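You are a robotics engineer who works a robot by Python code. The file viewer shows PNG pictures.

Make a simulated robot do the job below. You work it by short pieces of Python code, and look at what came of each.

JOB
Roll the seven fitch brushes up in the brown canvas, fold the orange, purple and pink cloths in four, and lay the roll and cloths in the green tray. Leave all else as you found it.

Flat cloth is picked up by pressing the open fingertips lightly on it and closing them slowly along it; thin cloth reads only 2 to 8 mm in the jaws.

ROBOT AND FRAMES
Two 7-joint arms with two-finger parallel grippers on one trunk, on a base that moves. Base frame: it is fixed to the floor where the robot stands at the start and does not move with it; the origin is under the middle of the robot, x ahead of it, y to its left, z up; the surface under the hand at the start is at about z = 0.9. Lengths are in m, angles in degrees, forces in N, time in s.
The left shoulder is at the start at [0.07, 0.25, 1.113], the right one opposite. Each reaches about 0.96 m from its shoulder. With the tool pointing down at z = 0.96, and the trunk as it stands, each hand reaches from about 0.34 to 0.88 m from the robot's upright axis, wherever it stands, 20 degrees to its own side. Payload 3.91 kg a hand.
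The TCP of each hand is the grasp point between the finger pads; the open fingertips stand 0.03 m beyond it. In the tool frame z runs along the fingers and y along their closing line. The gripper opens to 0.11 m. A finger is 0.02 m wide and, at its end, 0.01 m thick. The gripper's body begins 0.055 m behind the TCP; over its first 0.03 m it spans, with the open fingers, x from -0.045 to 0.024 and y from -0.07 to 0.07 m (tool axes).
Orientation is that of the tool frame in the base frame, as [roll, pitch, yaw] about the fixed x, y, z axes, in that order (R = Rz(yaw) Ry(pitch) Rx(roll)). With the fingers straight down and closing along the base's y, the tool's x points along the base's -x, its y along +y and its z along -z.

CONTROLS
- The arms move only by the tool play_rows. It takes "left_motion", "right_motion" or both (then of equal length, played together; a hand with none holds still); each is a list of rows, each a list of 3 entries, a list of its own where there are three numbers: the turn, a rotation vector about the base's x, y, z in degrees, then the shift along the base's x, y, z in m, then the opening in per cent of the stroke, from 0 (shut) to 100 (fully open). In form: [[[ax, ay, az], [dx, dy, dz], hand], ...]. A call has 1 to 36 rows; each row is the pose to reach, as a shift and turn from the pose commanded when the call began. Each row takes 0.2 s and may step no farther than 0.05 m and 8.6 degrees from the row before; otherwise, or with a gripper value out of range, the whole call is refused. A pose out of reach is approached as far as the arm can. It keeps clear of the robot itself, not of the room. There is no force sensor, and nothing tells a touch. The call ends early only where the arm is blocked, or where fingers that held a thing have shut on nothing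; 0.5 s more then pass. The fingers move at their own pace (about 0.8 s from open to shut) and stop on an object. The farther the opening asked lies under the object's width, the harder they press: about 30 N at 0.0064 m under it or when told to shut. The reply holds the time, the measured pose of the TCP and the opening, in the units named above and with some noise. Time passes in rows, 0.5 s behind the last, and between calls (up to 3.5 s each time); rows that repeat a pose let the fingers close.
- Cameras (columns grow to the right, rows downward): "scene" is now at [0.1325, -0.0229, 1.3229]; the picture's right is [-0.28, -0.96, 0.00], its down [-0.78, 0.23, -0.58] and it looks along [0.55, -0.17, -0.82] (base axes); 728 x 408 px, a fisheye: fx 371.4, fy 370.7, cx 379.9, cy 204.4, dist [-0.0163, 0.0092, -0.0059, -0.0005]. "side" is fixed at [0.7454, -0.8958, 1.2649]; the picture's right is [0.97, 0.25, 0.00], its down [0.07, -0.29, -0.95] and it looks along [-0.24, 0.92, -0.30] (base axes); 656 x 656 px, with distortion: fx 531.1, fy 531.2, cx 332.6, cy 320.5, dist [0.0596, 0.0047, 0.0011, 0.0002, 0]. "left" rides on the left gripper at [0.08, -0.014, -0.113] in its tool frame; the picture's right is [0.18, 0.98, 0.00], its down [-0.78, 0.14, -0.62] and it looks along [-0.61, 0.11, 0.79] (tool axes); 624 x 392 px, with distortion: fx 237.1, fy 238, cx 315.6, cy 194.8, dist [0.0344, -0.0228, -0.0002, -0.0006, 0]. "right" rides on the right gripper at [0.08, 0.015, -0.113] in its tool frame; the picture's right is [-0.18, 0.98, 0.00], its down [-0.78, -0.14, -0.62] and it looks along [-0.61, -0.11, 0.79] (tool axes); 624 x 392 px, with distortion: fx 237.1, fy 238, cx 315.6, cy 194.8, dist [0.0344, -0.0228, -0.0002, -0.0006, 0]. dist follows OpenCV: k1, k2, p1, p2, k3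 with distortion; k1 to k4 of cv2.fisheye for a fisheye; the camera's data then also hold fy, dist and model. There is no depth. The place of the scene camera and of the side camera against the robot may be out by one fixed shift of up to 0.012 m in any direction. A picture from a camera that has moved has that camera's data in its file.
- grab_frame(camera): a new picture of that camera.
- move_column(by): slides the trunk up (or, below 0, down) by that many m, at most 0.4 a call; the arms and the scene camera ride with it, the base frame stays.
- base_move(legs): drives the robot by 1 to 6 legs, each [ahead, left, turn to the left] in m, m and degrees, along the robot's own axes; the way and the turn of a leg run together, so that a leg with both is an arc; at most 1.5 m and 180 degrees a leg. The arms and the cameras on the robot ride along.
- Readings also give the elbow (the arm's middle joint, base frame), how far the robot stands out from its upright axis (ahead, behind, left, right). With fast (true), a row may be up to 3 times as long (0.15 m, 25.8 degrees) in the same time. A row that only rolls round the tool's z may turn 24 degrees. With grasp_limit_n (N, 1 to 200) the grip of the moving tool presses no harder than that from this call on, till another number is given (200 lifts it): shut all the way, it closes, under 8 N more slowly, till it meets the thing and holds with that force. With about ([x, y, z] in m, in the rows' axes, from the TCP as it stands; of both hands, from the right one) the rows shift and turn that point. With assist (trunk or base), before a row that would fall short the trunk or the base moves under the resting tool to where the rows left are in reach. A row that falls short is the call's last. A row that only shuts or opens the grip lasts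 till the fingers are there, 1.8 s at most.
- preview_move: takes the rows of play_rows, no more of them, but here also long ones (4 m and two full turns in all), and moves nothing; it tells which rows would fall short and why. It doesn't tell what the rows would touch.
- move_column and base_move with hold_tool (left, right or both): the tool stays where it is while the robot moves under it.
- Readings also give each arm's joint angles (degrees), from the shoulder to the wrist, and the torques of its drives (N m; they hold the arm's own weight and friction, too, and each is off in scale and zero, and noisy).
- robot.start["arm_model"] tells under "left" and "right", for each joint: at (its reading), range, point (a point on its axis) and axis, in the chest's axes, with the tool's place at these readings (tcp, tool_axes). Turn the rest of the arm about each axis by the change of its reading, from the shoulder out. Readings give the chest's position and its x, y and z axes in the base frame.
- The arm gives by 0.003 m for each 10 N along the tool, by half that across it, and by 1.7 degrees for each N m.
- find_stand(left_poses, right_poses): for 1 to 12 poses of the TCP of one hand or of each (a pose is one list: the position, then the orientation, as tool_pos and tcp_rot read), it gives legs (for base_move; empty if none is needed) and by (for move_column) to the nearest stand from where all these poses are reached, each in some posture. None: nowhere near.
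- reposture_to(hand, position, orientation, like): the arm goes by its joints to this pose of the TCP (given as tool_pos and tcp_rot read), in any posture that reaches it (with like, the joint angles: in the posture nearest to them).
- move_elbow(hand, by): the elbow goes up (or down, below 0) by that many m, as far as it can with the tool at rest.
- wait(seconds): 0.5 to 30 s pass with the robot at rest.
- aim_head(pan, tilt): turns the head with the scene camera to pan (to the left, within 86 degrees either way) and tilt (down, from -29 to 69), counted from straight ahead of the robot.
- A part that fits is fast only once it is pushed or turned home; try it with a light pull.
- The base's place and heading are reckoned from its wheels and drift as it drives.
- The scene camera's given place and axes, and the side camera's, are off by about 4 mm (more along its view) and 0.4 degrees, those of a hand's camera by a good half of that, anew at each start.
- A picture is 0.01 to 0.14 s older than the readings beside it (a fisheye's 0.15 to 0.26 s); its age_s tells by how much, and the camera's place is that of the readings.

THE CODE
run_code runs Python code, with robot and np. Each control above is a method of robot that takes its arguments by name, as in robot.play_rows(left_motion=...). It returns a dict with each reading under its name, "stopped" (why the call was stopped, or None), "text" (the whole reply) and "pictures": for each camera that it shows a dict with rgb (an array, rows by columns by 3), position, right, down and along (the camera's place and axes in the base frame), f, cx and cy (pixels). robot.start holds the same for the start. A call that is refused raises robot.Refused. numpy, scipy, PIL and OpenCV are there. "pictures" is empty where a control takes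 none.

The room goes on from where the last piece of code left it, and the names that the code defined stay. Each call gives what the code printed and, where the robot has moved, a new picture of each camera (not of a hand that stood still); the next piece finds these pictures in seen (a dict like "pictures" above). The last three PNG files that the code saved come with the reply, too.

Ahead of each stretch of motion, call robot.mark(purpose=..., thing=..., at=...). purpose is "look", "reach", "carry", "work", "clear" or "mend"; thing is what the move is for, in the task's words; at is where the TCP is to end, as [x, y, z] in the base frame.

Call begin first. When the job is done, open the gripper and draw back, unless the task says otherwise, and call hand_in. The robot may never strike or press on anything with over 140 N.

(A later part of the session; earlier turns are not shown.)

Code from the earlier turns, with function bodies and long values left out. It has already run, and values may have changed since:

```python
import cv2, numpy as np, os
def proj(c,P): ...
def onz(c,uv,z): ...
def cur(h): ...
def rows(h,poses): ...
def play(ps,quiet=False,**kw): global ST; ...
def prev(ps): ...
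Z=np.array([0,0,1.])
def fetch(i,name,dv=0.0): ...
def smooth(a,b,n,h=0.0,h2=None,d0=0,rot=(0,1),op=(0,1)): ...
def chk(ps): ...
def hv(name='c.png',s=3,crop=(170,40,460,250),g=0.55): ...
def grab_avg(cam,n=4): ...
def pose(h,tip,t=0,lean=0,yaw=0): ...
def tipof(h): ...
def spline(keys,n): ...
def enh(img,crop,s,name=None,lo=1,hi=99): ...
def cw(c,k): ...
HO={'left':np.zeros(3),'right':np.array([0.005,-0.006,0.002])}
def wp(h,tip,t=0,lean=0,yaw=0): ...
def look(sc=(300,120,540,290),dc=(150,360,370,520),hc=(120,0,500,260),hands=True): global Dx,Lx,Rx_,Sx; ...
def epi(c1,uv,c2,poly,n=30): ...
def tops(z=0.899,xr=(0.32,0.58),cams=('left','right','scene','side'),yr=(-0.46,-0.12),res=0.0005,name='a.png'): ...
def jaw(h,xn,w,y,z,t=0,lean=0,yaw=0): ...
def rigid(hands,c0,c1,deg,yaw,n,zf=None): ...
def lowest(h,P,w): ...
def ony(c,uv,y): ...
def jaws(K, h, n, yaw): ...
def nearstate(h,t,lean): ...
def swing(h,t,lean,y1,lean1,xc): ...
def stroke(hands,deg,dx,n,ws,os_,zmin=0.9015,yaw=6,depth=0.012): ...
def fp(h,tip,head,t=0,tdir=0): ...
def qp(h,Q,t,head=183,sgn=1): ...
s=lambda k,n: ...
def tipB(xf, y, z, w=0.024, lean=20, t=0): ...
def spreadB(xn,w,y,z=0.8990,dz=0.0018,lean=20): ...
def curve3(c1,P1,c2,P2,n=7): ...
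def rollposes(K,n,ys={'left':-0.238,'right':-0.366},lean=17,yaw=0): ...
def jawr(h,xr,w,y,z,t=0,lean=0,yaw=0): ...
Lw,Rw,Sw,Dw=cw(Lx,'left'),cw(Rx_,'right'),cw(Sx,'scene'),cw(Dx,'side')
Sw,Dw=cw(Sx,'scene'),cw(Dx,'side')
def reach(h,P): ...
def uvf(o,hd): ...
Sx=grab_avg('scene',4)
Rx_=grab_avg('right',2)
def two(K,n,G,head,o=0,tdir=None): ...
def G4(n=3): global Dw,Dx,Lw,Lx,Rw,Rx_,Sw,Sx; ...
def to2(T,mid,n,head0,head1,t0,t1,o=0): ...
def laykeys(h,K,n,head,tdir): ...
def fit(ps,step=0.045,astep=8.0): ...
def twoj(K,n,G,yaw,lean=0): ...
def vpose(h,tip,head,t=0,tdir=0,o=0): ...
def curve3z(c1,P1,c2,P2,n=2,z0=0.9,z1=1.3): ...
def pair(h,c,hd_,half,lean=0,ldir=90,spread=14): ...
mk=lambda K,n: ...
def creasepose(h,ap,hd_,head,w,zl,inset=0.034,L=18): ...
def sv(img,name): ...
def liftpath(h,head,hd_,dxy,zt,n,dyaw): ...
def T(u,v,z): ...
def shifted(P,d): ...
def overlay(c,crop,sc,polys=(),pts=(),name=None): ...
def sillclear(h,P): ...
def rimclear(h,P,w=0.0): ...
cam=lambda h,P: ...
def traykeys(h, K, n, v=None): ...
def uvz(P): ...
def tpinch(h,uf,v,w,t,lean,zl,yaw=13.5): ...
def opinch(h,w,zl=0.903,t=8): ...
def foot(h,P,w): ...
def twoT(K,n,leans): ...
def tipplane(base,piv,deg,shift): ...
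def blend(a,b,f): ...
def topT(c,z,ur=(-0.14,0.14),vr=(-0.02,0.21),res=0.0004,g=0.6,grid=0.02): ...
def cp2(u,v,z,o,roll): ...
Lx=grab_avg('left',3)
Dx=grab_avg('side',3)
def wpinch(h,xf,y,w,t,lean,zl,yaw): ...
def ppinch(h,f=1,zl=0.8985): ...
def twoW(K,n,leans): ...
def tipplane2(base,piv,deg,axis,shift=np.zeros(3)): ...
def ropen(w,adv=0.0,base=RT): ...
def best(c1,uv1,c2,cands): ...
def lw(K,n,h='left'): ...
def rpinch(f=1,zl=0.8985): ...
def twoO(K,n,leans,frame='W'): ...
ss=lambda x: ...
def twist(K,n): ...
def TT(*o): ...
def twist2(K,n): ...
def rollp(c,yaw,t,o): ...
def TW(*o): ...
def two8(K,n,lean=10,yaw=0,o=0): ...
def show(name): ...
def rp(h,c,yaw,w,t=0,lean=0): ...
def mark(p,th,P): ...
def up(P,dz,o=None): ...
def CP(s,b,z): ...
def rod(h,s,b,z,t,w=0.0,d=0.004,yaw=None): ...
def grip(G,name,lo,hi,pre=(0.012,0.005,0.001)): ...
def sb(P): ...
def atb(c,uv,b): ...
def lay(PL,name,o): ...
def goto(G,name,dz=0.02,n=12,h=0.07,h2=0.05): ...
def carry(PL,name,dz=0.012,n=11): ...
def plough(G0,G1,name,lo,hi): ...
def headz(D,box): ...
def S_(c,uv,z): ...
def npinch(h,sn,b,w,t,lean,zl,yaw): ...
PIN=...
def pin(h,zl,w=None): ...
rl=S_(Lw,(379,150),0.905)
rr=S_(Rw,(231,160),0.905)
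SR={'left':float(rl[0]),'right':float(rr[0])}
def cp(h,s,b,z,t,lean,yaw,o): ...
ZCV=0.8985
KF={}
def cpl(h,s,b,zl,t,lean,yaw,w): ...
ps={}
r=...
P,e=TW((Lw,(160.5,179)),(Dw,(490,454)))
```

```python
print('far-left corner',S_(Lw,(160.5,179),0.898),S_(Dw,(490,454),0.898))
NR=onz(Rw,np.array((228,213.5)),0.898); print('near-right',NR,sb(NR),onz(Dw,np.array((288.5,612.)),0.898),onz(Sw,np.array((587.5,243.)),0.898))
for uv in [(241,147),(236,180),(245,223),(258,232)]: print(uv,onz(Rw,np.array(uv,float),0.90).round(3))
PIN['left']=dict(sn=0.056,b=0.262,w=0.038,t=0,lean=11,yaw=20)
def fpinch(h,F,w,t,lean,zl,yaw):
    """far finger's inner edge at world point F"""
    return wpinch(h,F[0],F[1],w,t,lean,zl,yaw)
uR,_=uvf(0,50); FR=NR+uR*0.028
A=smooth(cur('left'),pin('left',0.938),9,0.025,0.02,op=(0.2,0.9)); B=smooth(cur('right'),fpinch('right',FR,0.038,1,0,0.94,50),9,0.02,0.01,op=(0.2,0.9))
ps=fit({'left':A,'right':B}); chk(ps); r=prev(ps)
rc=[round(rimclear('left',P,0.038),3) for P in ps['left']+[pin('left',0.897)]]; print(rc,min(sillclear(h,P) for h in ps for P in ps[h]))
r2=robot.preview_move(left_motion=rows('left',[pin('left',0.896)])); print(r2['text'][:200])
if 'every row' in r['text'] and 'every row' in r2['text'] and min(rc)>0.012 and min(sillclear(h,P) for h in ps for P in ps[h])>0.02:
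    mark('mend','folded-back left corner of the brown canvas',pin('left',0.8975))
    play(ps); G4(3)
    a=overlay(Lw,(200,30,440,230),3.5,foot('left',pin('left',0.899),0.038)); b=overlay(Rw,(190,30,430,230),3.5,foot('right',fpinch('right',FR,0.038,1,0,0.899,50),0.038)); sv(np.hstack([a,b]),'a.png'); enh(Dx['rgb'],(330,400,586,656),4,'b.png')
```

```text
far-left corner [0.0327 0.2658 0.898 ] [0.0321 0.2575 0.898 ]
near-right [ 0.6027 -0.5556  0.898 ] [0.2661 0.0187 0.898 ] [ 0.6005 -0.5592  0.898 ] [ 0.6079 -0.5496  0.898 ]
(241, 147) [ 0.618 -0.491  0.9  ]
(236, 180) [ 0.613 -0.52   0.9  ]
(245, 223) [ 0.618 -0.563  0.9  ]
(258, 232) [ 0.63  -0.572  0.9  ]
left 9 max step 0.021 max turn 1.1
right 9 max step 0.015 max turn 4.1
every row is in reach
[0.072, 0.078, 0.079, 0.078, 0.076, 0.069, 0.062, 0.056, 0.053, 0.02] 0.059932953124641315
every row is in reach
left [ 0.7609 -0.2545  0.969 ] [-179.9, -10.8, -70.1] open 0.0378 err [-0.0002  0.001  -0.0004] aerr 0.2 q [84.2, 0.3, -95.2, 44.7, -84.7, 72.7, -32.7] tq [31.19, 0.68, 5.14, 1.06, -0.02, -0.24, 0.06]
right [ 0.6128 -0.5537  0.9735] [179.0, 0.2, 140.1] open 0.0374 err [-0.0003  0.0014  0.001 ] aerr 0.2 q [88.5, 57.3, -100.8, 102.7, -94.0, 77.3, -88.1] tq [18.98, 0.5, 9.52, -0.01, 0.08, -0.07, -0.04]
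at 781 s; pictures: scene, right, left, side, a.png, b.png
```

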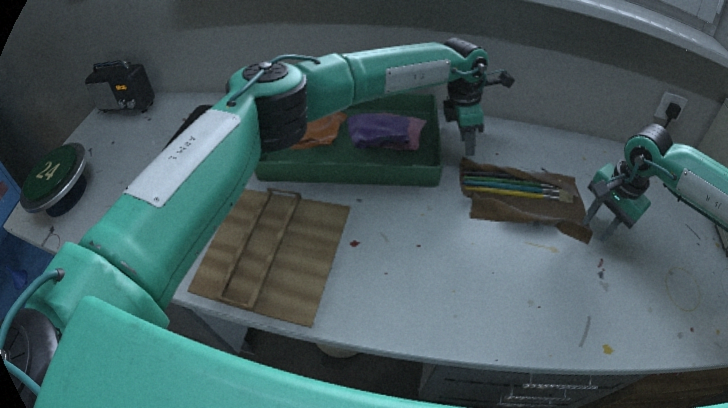

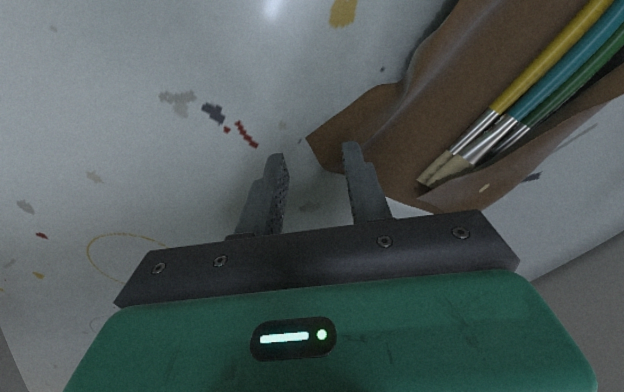

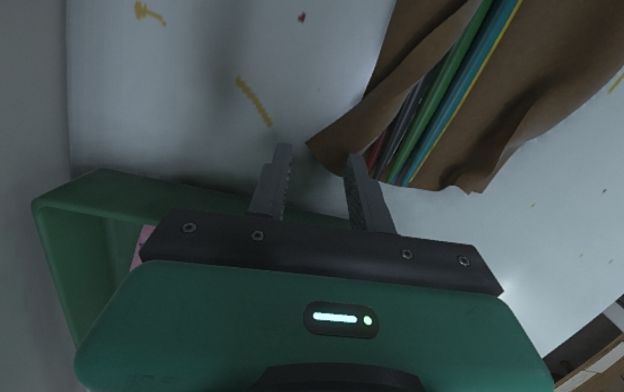

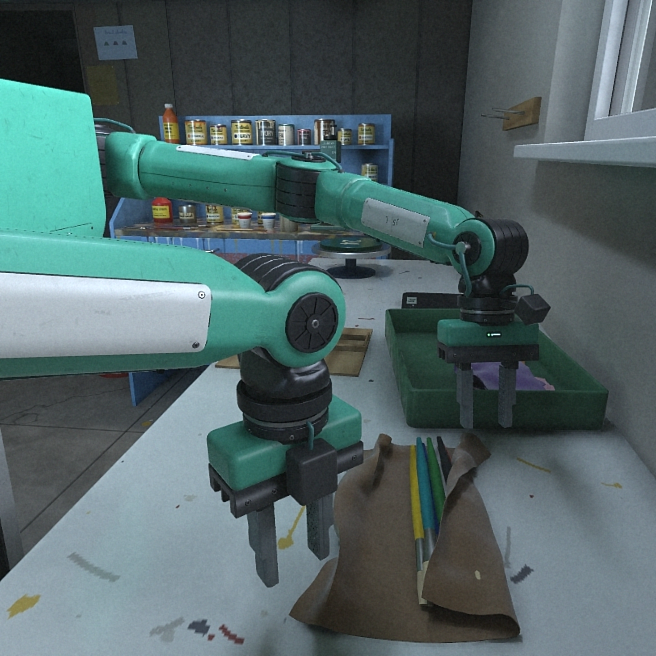

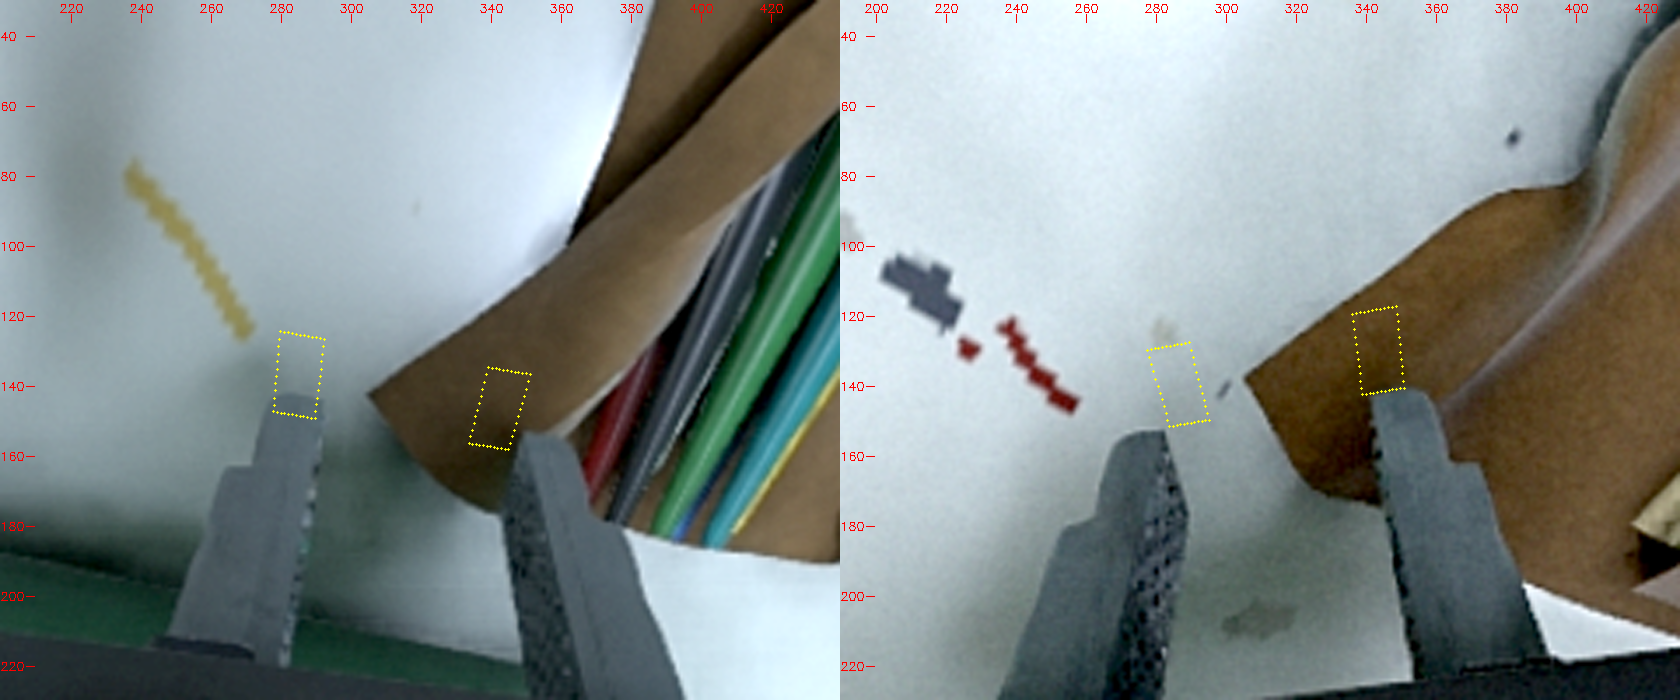

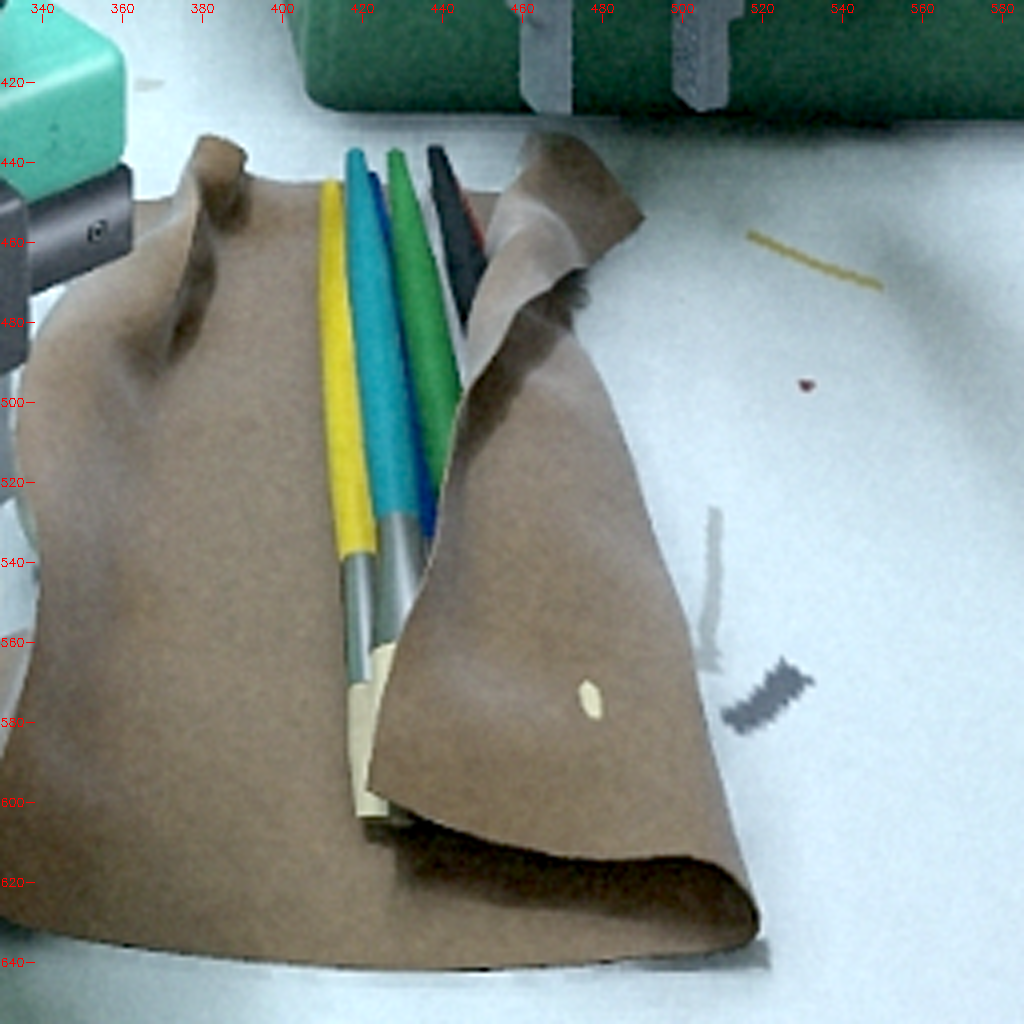

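```python
PIN['left']=dict(sn=0.055,b=0.258,w=0.038,t=-0.5,lean=10,yaw=20)
ps={'left':[pin('left',z) for z in (0.927,0.914,0.904,0.899,0.8972)]}
r=prev(ps); print(rimclear('left',ps['left'][-1],0.038))
assert 'every row' in r['text']
mark('mend','folded-back left corner of the brown canvas',ps['left'][-1])
r=play(ps); G4(2)
enh(Lx['rgb'],(230,50,450,230),4,'a.png'); enh(Dx['rgb'],(390,400,540,530),7,'b.png');
```

```text
every row is in reach
0.02370035076427523
left [ 0.7643 -0.2578  0.9304] [179.5, -10.3, -70.0] open 0.038 err [0.0008 0.0017 0.0017] aerr 0.3 q [81.1, -2.7, -95.8, 38.5, -85.0, 71.3, -36.0] tq [27.96, -1.0, 4.13, 1.42, 0.09, -0.17, -0.06]
at 782 s; pictures: scene, left, side, a.png, b.png
```

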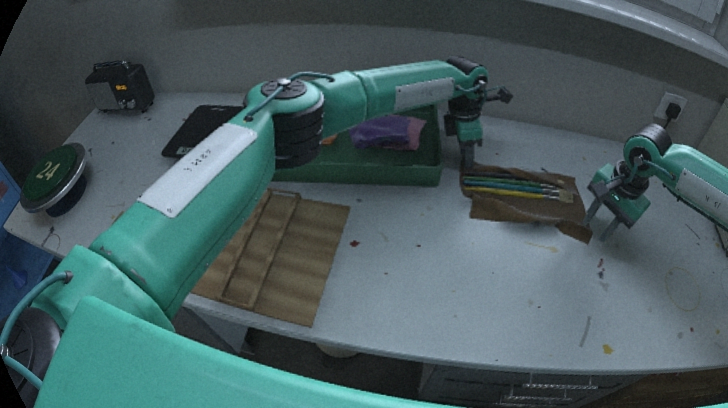

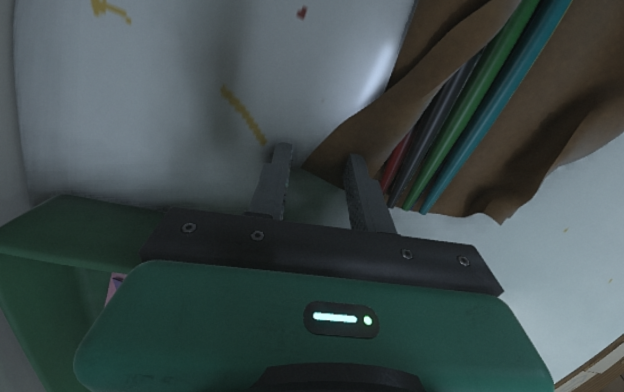

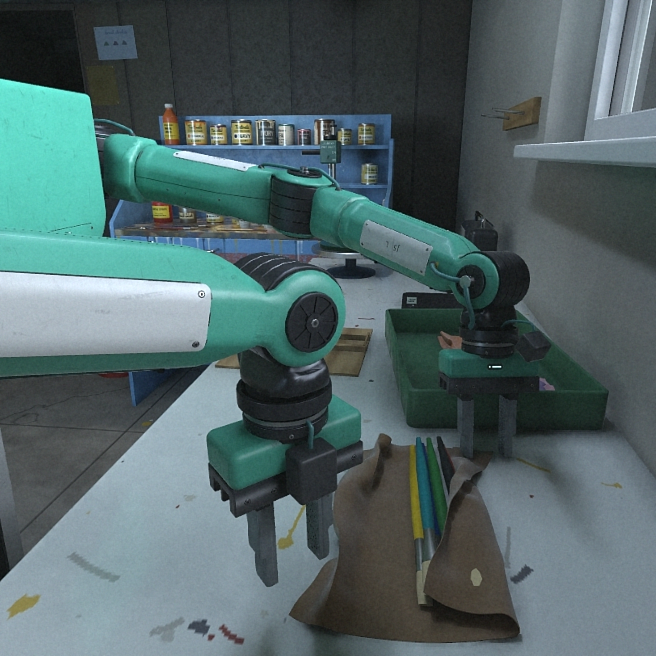

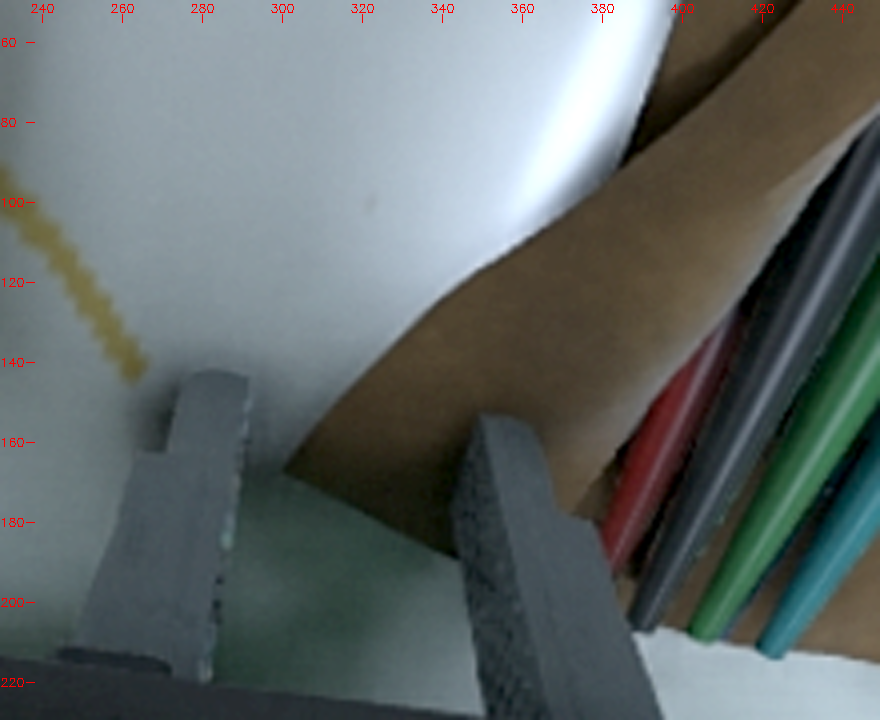

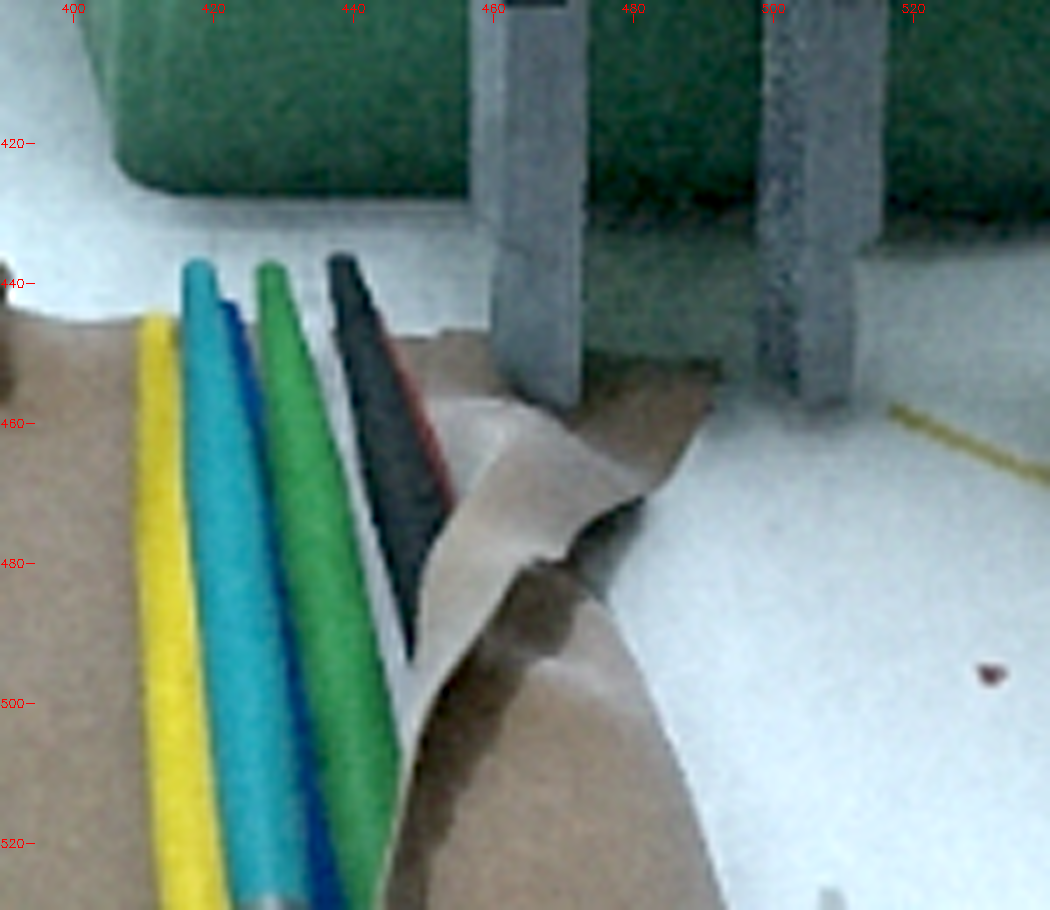

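```python
PIN['left']['t']=-2.2; PIN['left']['b']=0.2595
ws=np.linspace(0.038,0.004,8)[1:]; zs=[0.8961,0.8961,0.8962,0.8964,0.8966,0.8970,0.8976]
L=[pin('left',z,w) for z,w in zip(zs,ws)]; L[-1]=up(L[-1],0,0); L+=[up(L[-1],0.001,0)]
mark('mend','folded-back left corner of the brown canvas',L[-1])
r=play({'left':L}); G4(2)
enh(Lx['rgb'],(230,50,450,230),4,'a.png'); enh(Dx['rgb'],(390,400,540,530),7,'b.png');
```

```text
left [ 0.7482 -0.2621  0.9304] [177.7, -9.8, -69.7] open 0.0 err [0.0003 0.0015 0.0001] aerr 0.2 q [81.1, -1.1, -95.9, 42.9, -84.6, 72.3, -33.2] tq [29.23, -0.9, 4.74, 1.27, 0.27, 0.01, -0.1]
at 784 s; pictures: scene, left, side, a.png, b.png
```

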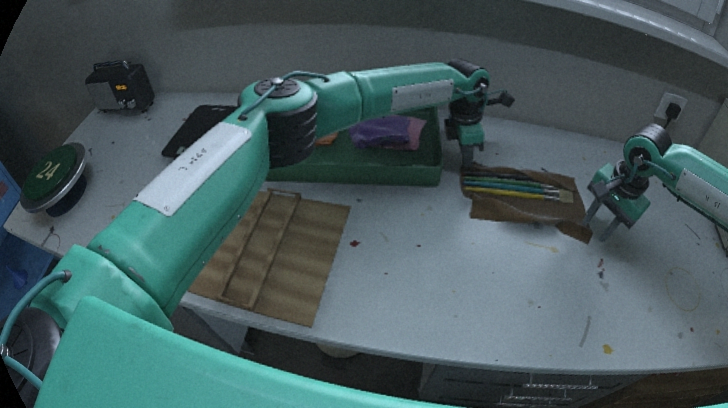

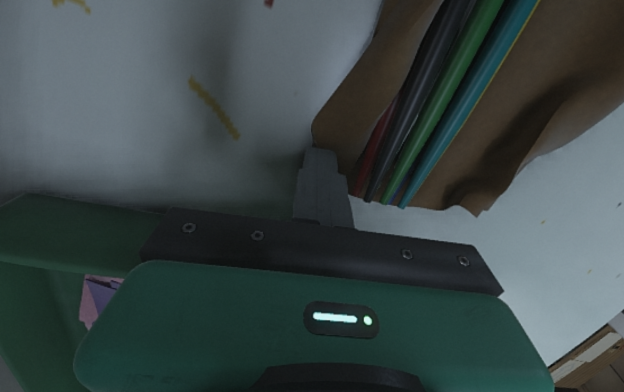

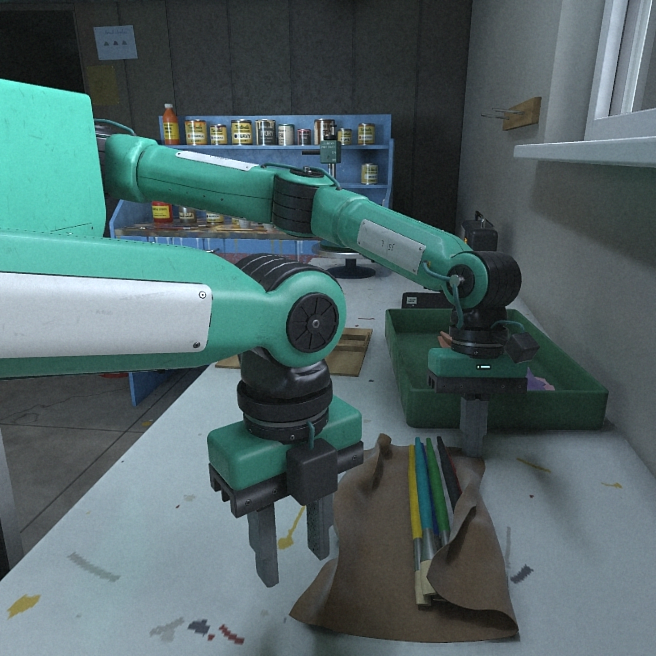

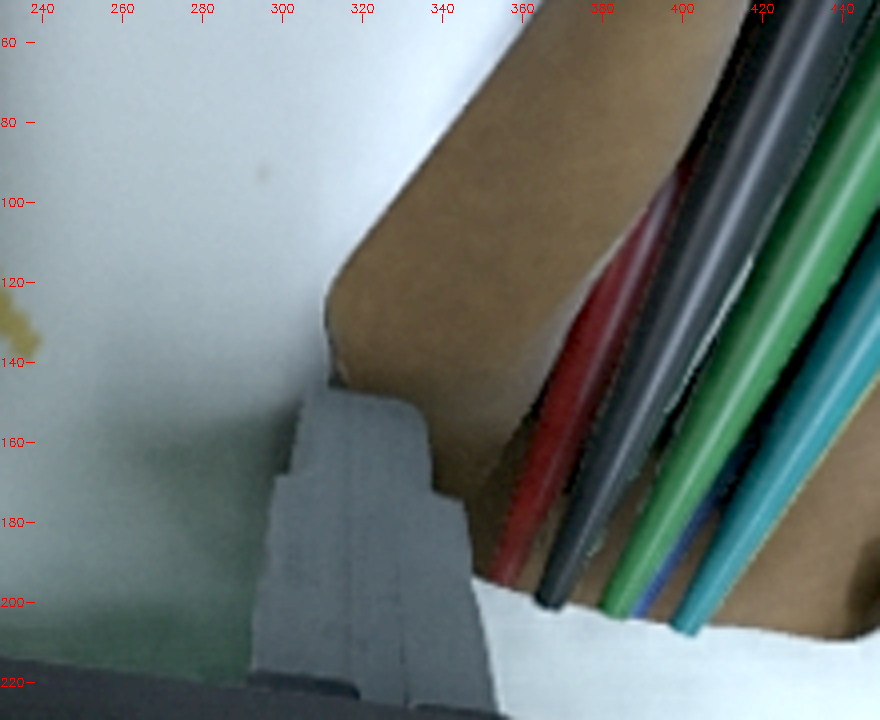

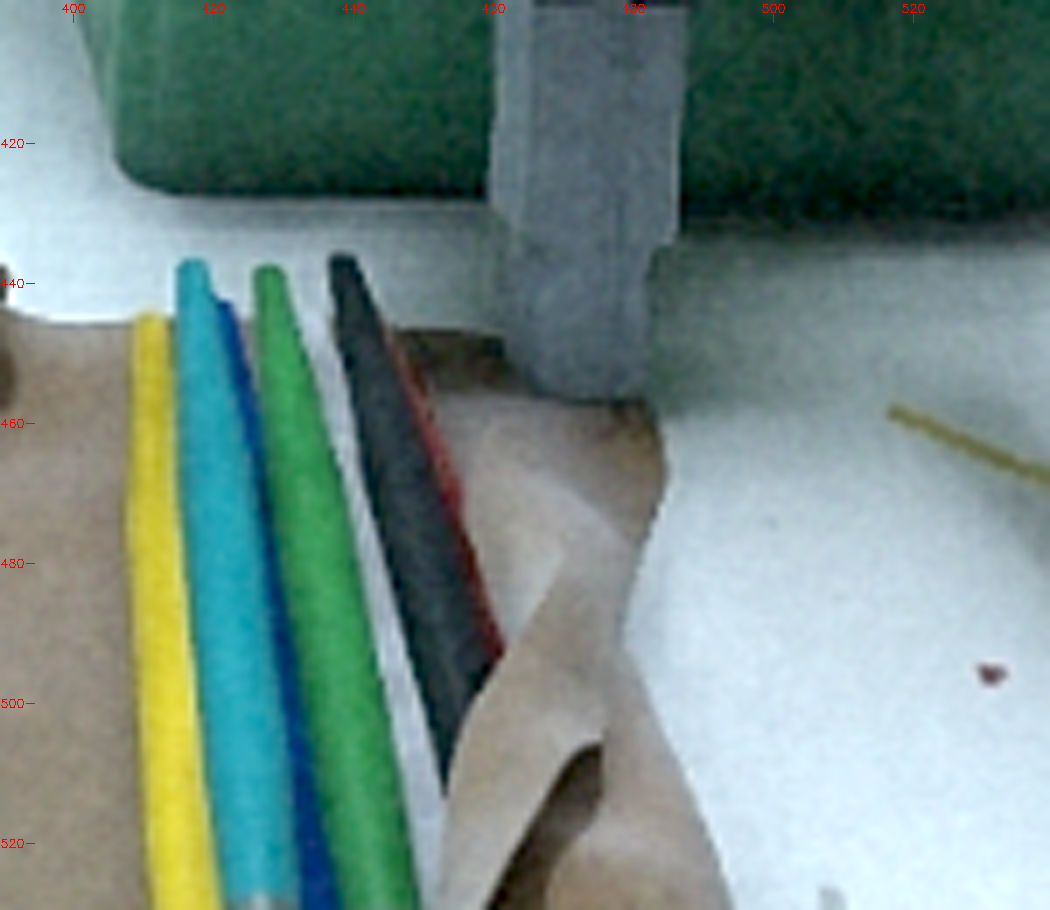

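```python
a=cur('left')
mark('mend','folded-back left corner of the brown canvas',up(a,0.025))
r=play({'left':[up(a,z) for z in (0.005,0.014,0.022,0.025)]}); G4(3)
enh(Lx['rgb'],(230,0,490,230),4,'a.png'); enh(Dx['rgb'],(390,400,560,656),4.2,'b.png'); enh(Sx['rgb'],(440,130,620,260),6,'c.png');
```

```text
left [ 0.7486 -0.2621  0.9551] [177.6, -9.8, -69.7] open 0.0 err [ 0.0007  0.0015 -0.0002] aerr 0.3 q [83.1, -0.4, -95.2, 44.6, -84.1, 74.0, -32.1] tq [30.19, -0.66, 5.18, 0.52, 0.1, -0.09, -0.03]
at 785 s; pictures: scene, left, side, a.png, b.png, c.png
```

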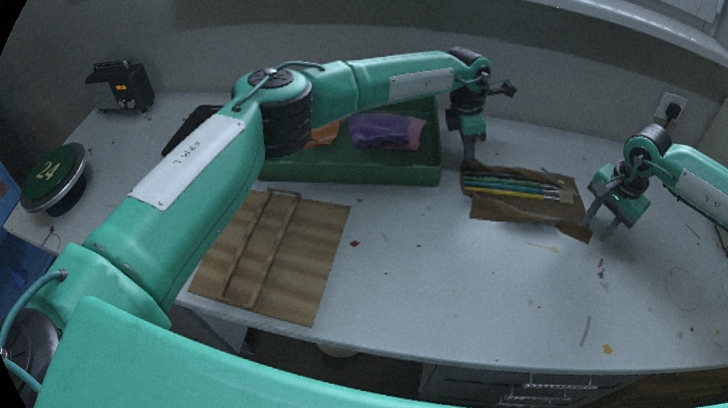

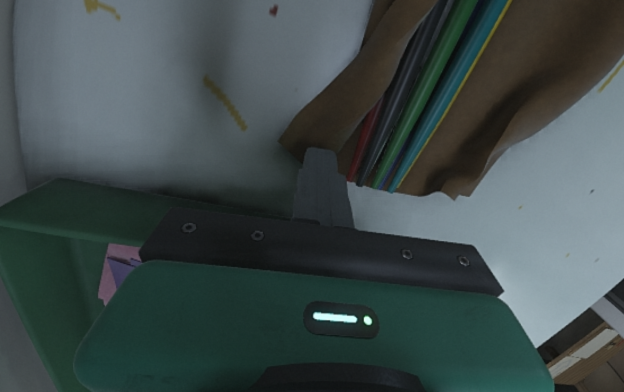

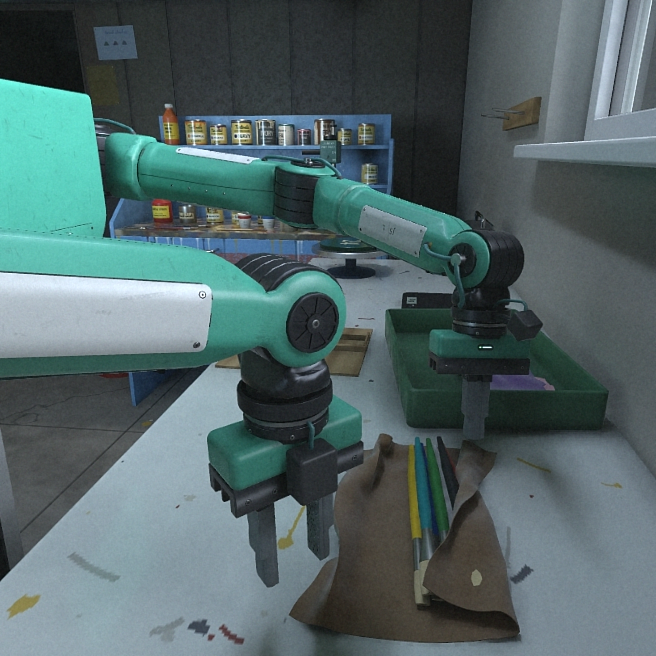

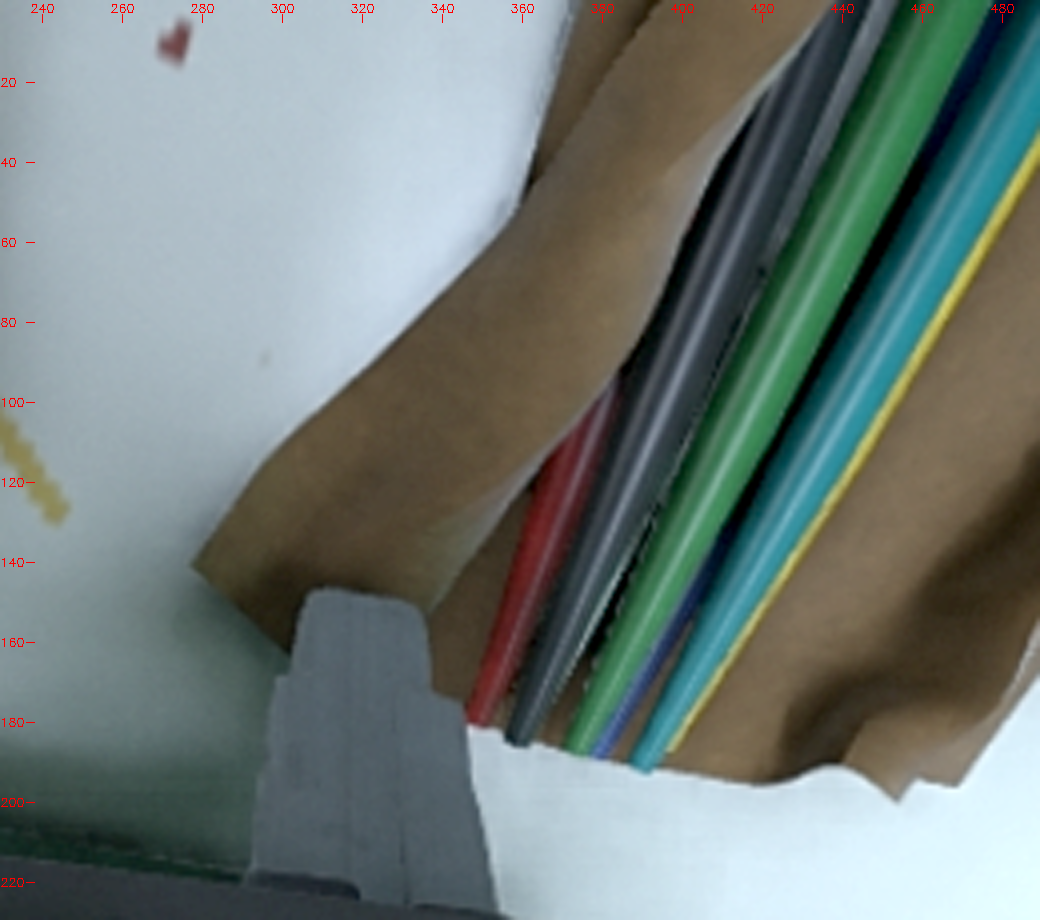

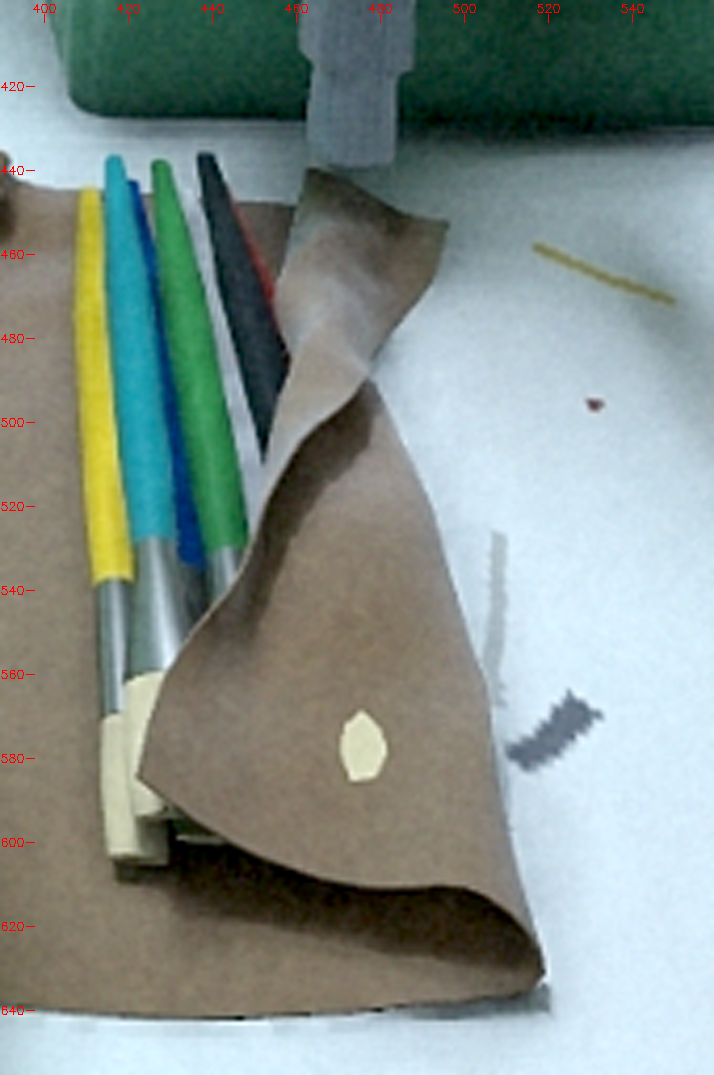

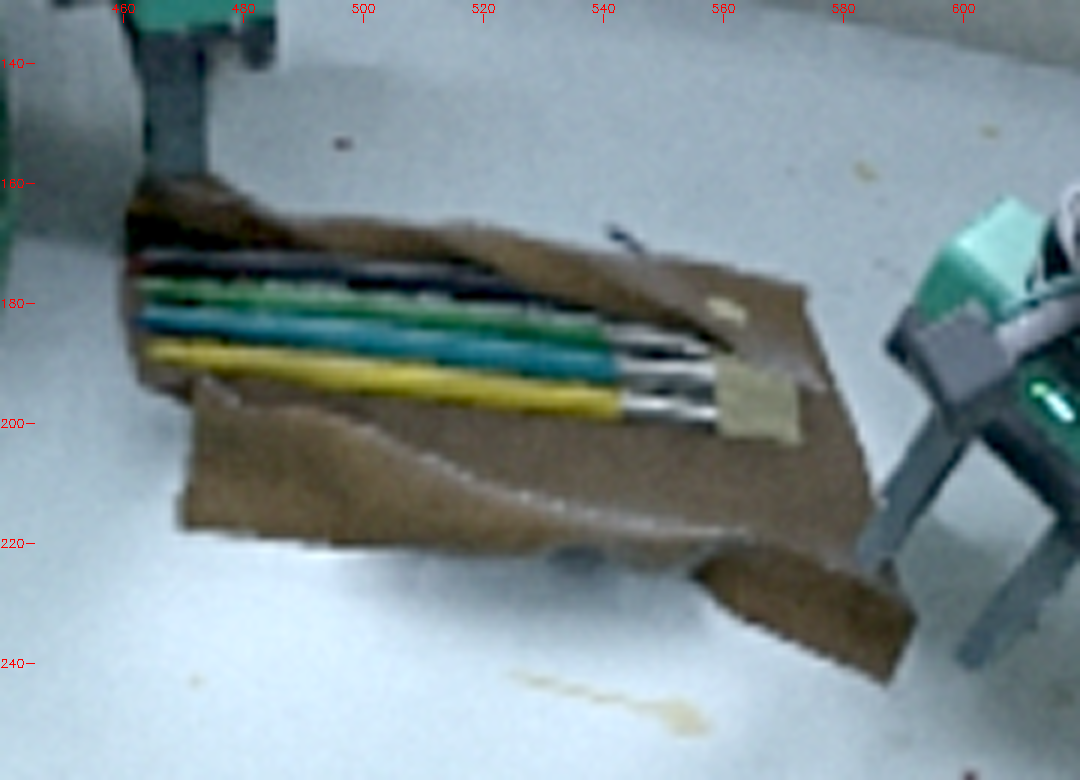

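```python
enh(Rx_['rgb'],(400,0,624,224),5,'a.png'); enh(Dx['rgb'],(400,430,530,650),5.5,'b.png'); enh(Sx['rgb'],(455,150,590,205),9,'c.png')
edge=[(422,584),(425,570),(430,558),(440,544),(447,535),(450,524),(454,514),(461,505),(470,498),(476,491),(479,482),(486,473),(492,465),(496,453)]
for uv in [(277,141),(295,115),(325,89),(358,55),(372,26),(391,1)]:
    P,e=epi(Lw,uv,Dw,edge); print(uv,sb(P),e)
```

```text
(277, 141) [0.0243 0.2712 0.8722] [0.0, 0.0]
(295, 115) [0.034  0.2428 0.8903] [0.0, 0.0]
(325, 89) [0.0511 0.2195 0.8894] [0.0, 0.0]
(358, 55) [0.068  0.1927 0.8862] [0.0, 0.0]
(372, 26) [0.0648 0.1796 0.9147] [0.0, 0.0]
(391, 1) [0.0688 0.1681 0.9221] [0.0, 0.0]
at 785 s; pictures: a.png, b.png, c.png
```

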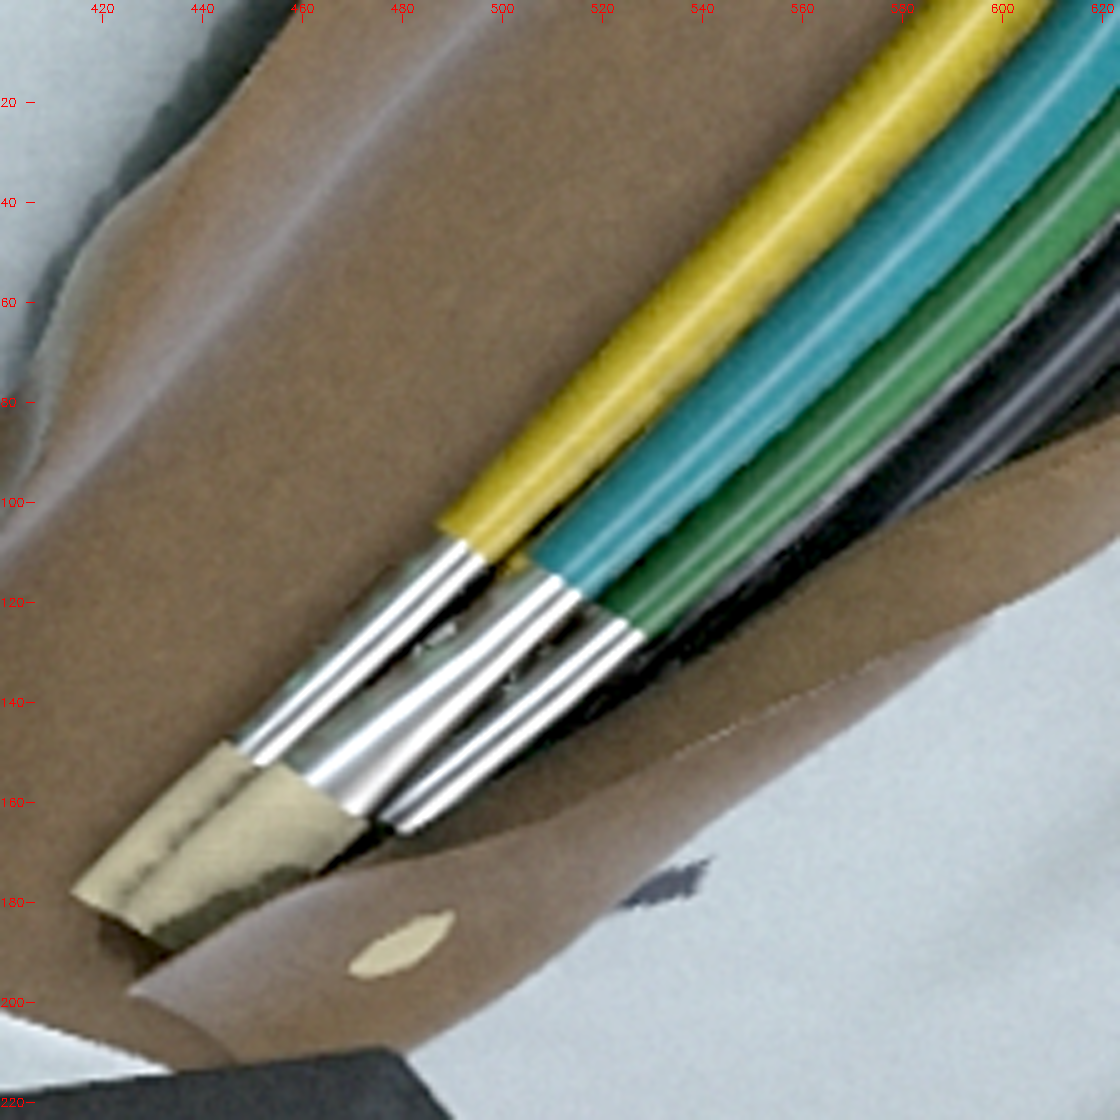

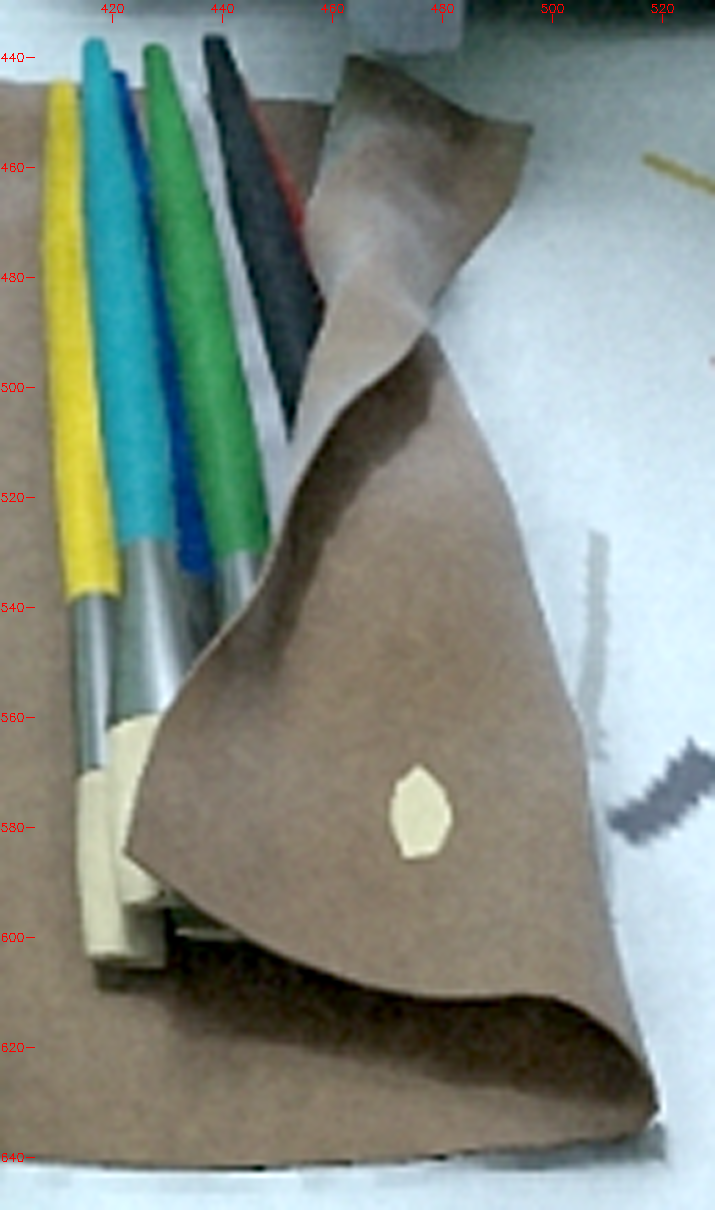

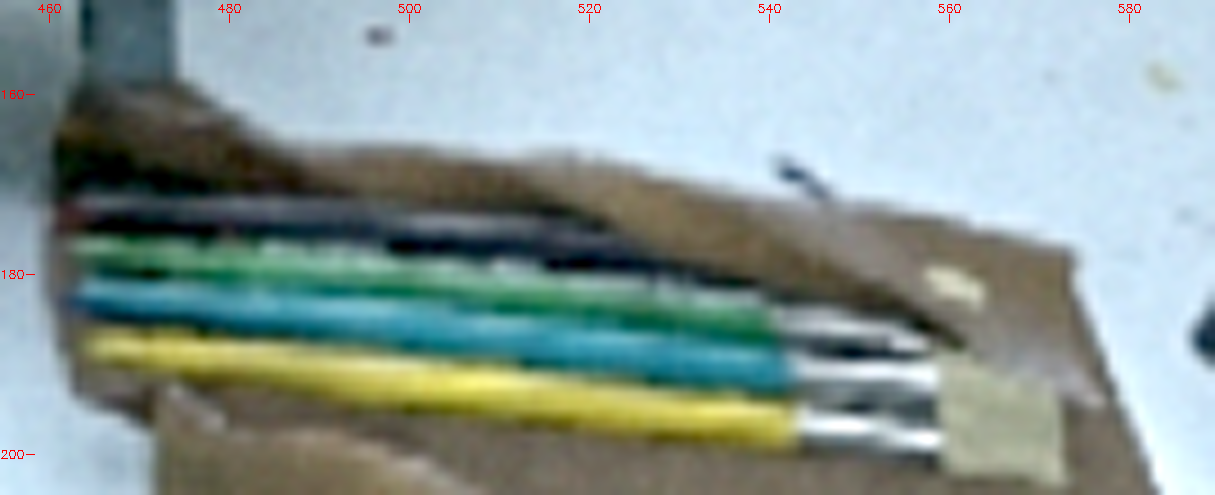

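```python
print('corner',sb(TW((Rw,(425.5,198)),(Dw,(422,584)))[0]))
for uv in [(445,185),(465,174),(490,168),(512,162),(535,151),(560,141),(595,124),(622,108)]:
    P,e=epi(Rw,uv,Dw,edge); print(uv,sb(P),e,proj(Dw,P).round(0),proj(Sw,P).round(0))
for n,a_,b_ in [('yellow',(492,108),(416.5,537.5)),('teal',(511,114),(425.5,527.5)),('green',(524,123),(443,529.5))]:
    P,e=TW((Rw,a_),(Dw,b_)); print(n,sb(P),e)
```

```text
corner [0.1558 0.0207 0.924 ]
(445, 185) [0.1492 0.0404 0.9278] [0.0, 0.0] [429. 560.] [573. 193.]
(465, 174) [0.1407 0.0545 0.9258] [0.0, 0.0] [436. 550.] [566. 190.]
(490, 168) [0.13   0.0673 0.9283] [0.0001, 0.0001] [445. 537.] [560. 185.]
(512, 162) [0.1236 0.0786 0.9325] [0.0, 0.0] [450. 525.] [555. 182.]
(535, 151) [0.1172 0.0919 0.933 ] [0.0001, 0.0001] [454. 515.] [549. 179.]
(560, 141) [0.1082 0.1047 0.9332] [0.0, 0.0] [460. 507.] [543. 175.]
(595, 124) [0.0927 0.1241 0.9295] [0.0, 0.0] [470. 498.] [533. 171.]
(622, 108) [0.0821 0.141  0.9265] [0.0, 0.0] [476. 490.] [524. 168.]
yellow [0.1486 0.1004 0.903 ] [0.002, 0.002]
teal [0.1396 0.1032 0.912 ] [0.0019, 0.0019]
green [0.1221 0.1029 0.91  ] [0.0018, 0.0018]
at 785 s; pictures: none, as the robot has not moved
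```

```python
CT=onz(Lw,np.array((277,141.)),0.898); print(CT,sb(CT),sb(onz(Dw,np.array((496,453.)),0.898)))
YW=32; uL,vL=uvf(0,YW); W=0.035
def cpin(tip,zl,t=-2.8,w=W,lean=7): return fpinch('left',np.array(tip)-uL*0.006-vL*0.003,w,t,lean,zl,YW)
DR=np.array([np.cos(np.radians(8)),np.sin(np.radians(8)),0])*0.021
print(robot.preview_move(left_motion=rows('left',[cpin(CT+DR,0.896)]))['text'][:300], rimclear('left',cpin(CT+DR,0.896),W),rimclear('left',cpin(CT,0.896),W))
ps={'left':smooth(cur('left'),cpin(CT,0.921),4)}; chk(ps); r=prev(ps)
if 'every row' in r['text']:
    mark('mend','folded-back left corner of the brown canvas',cpin(CT,0.897))
    play(ps); G4(2)
    overlay(Lw,(230,50,450,230),4,foot('left',cpin(CT,0.898),W),name='a.png')
```

```text
[ 0.7752 -0.258   0.898 ] [0.0246 0.2635 0.898 ] [0.0238 0.2599 0.898 ]
every row is in reach 0.03146525473447182 0.029959644046618276
left 4 max step 0.003 max turn 3.1
every row is in reach
left [ 0.7566 -0.2675  0.9532] [177.3, -7.0, -57.4] open 0.035 err [ 0.0005  0.0016 -0.0001] aerr 0.3 q [83.3, -3.8, -96.4, 39.4, -84.6, 75.2, -21.2] tq [30.18, -1.14, 4.63, 0.33, 0.03, -0.17, -0.01]
at 786 s; pictures: scene, left, side, a.png
```

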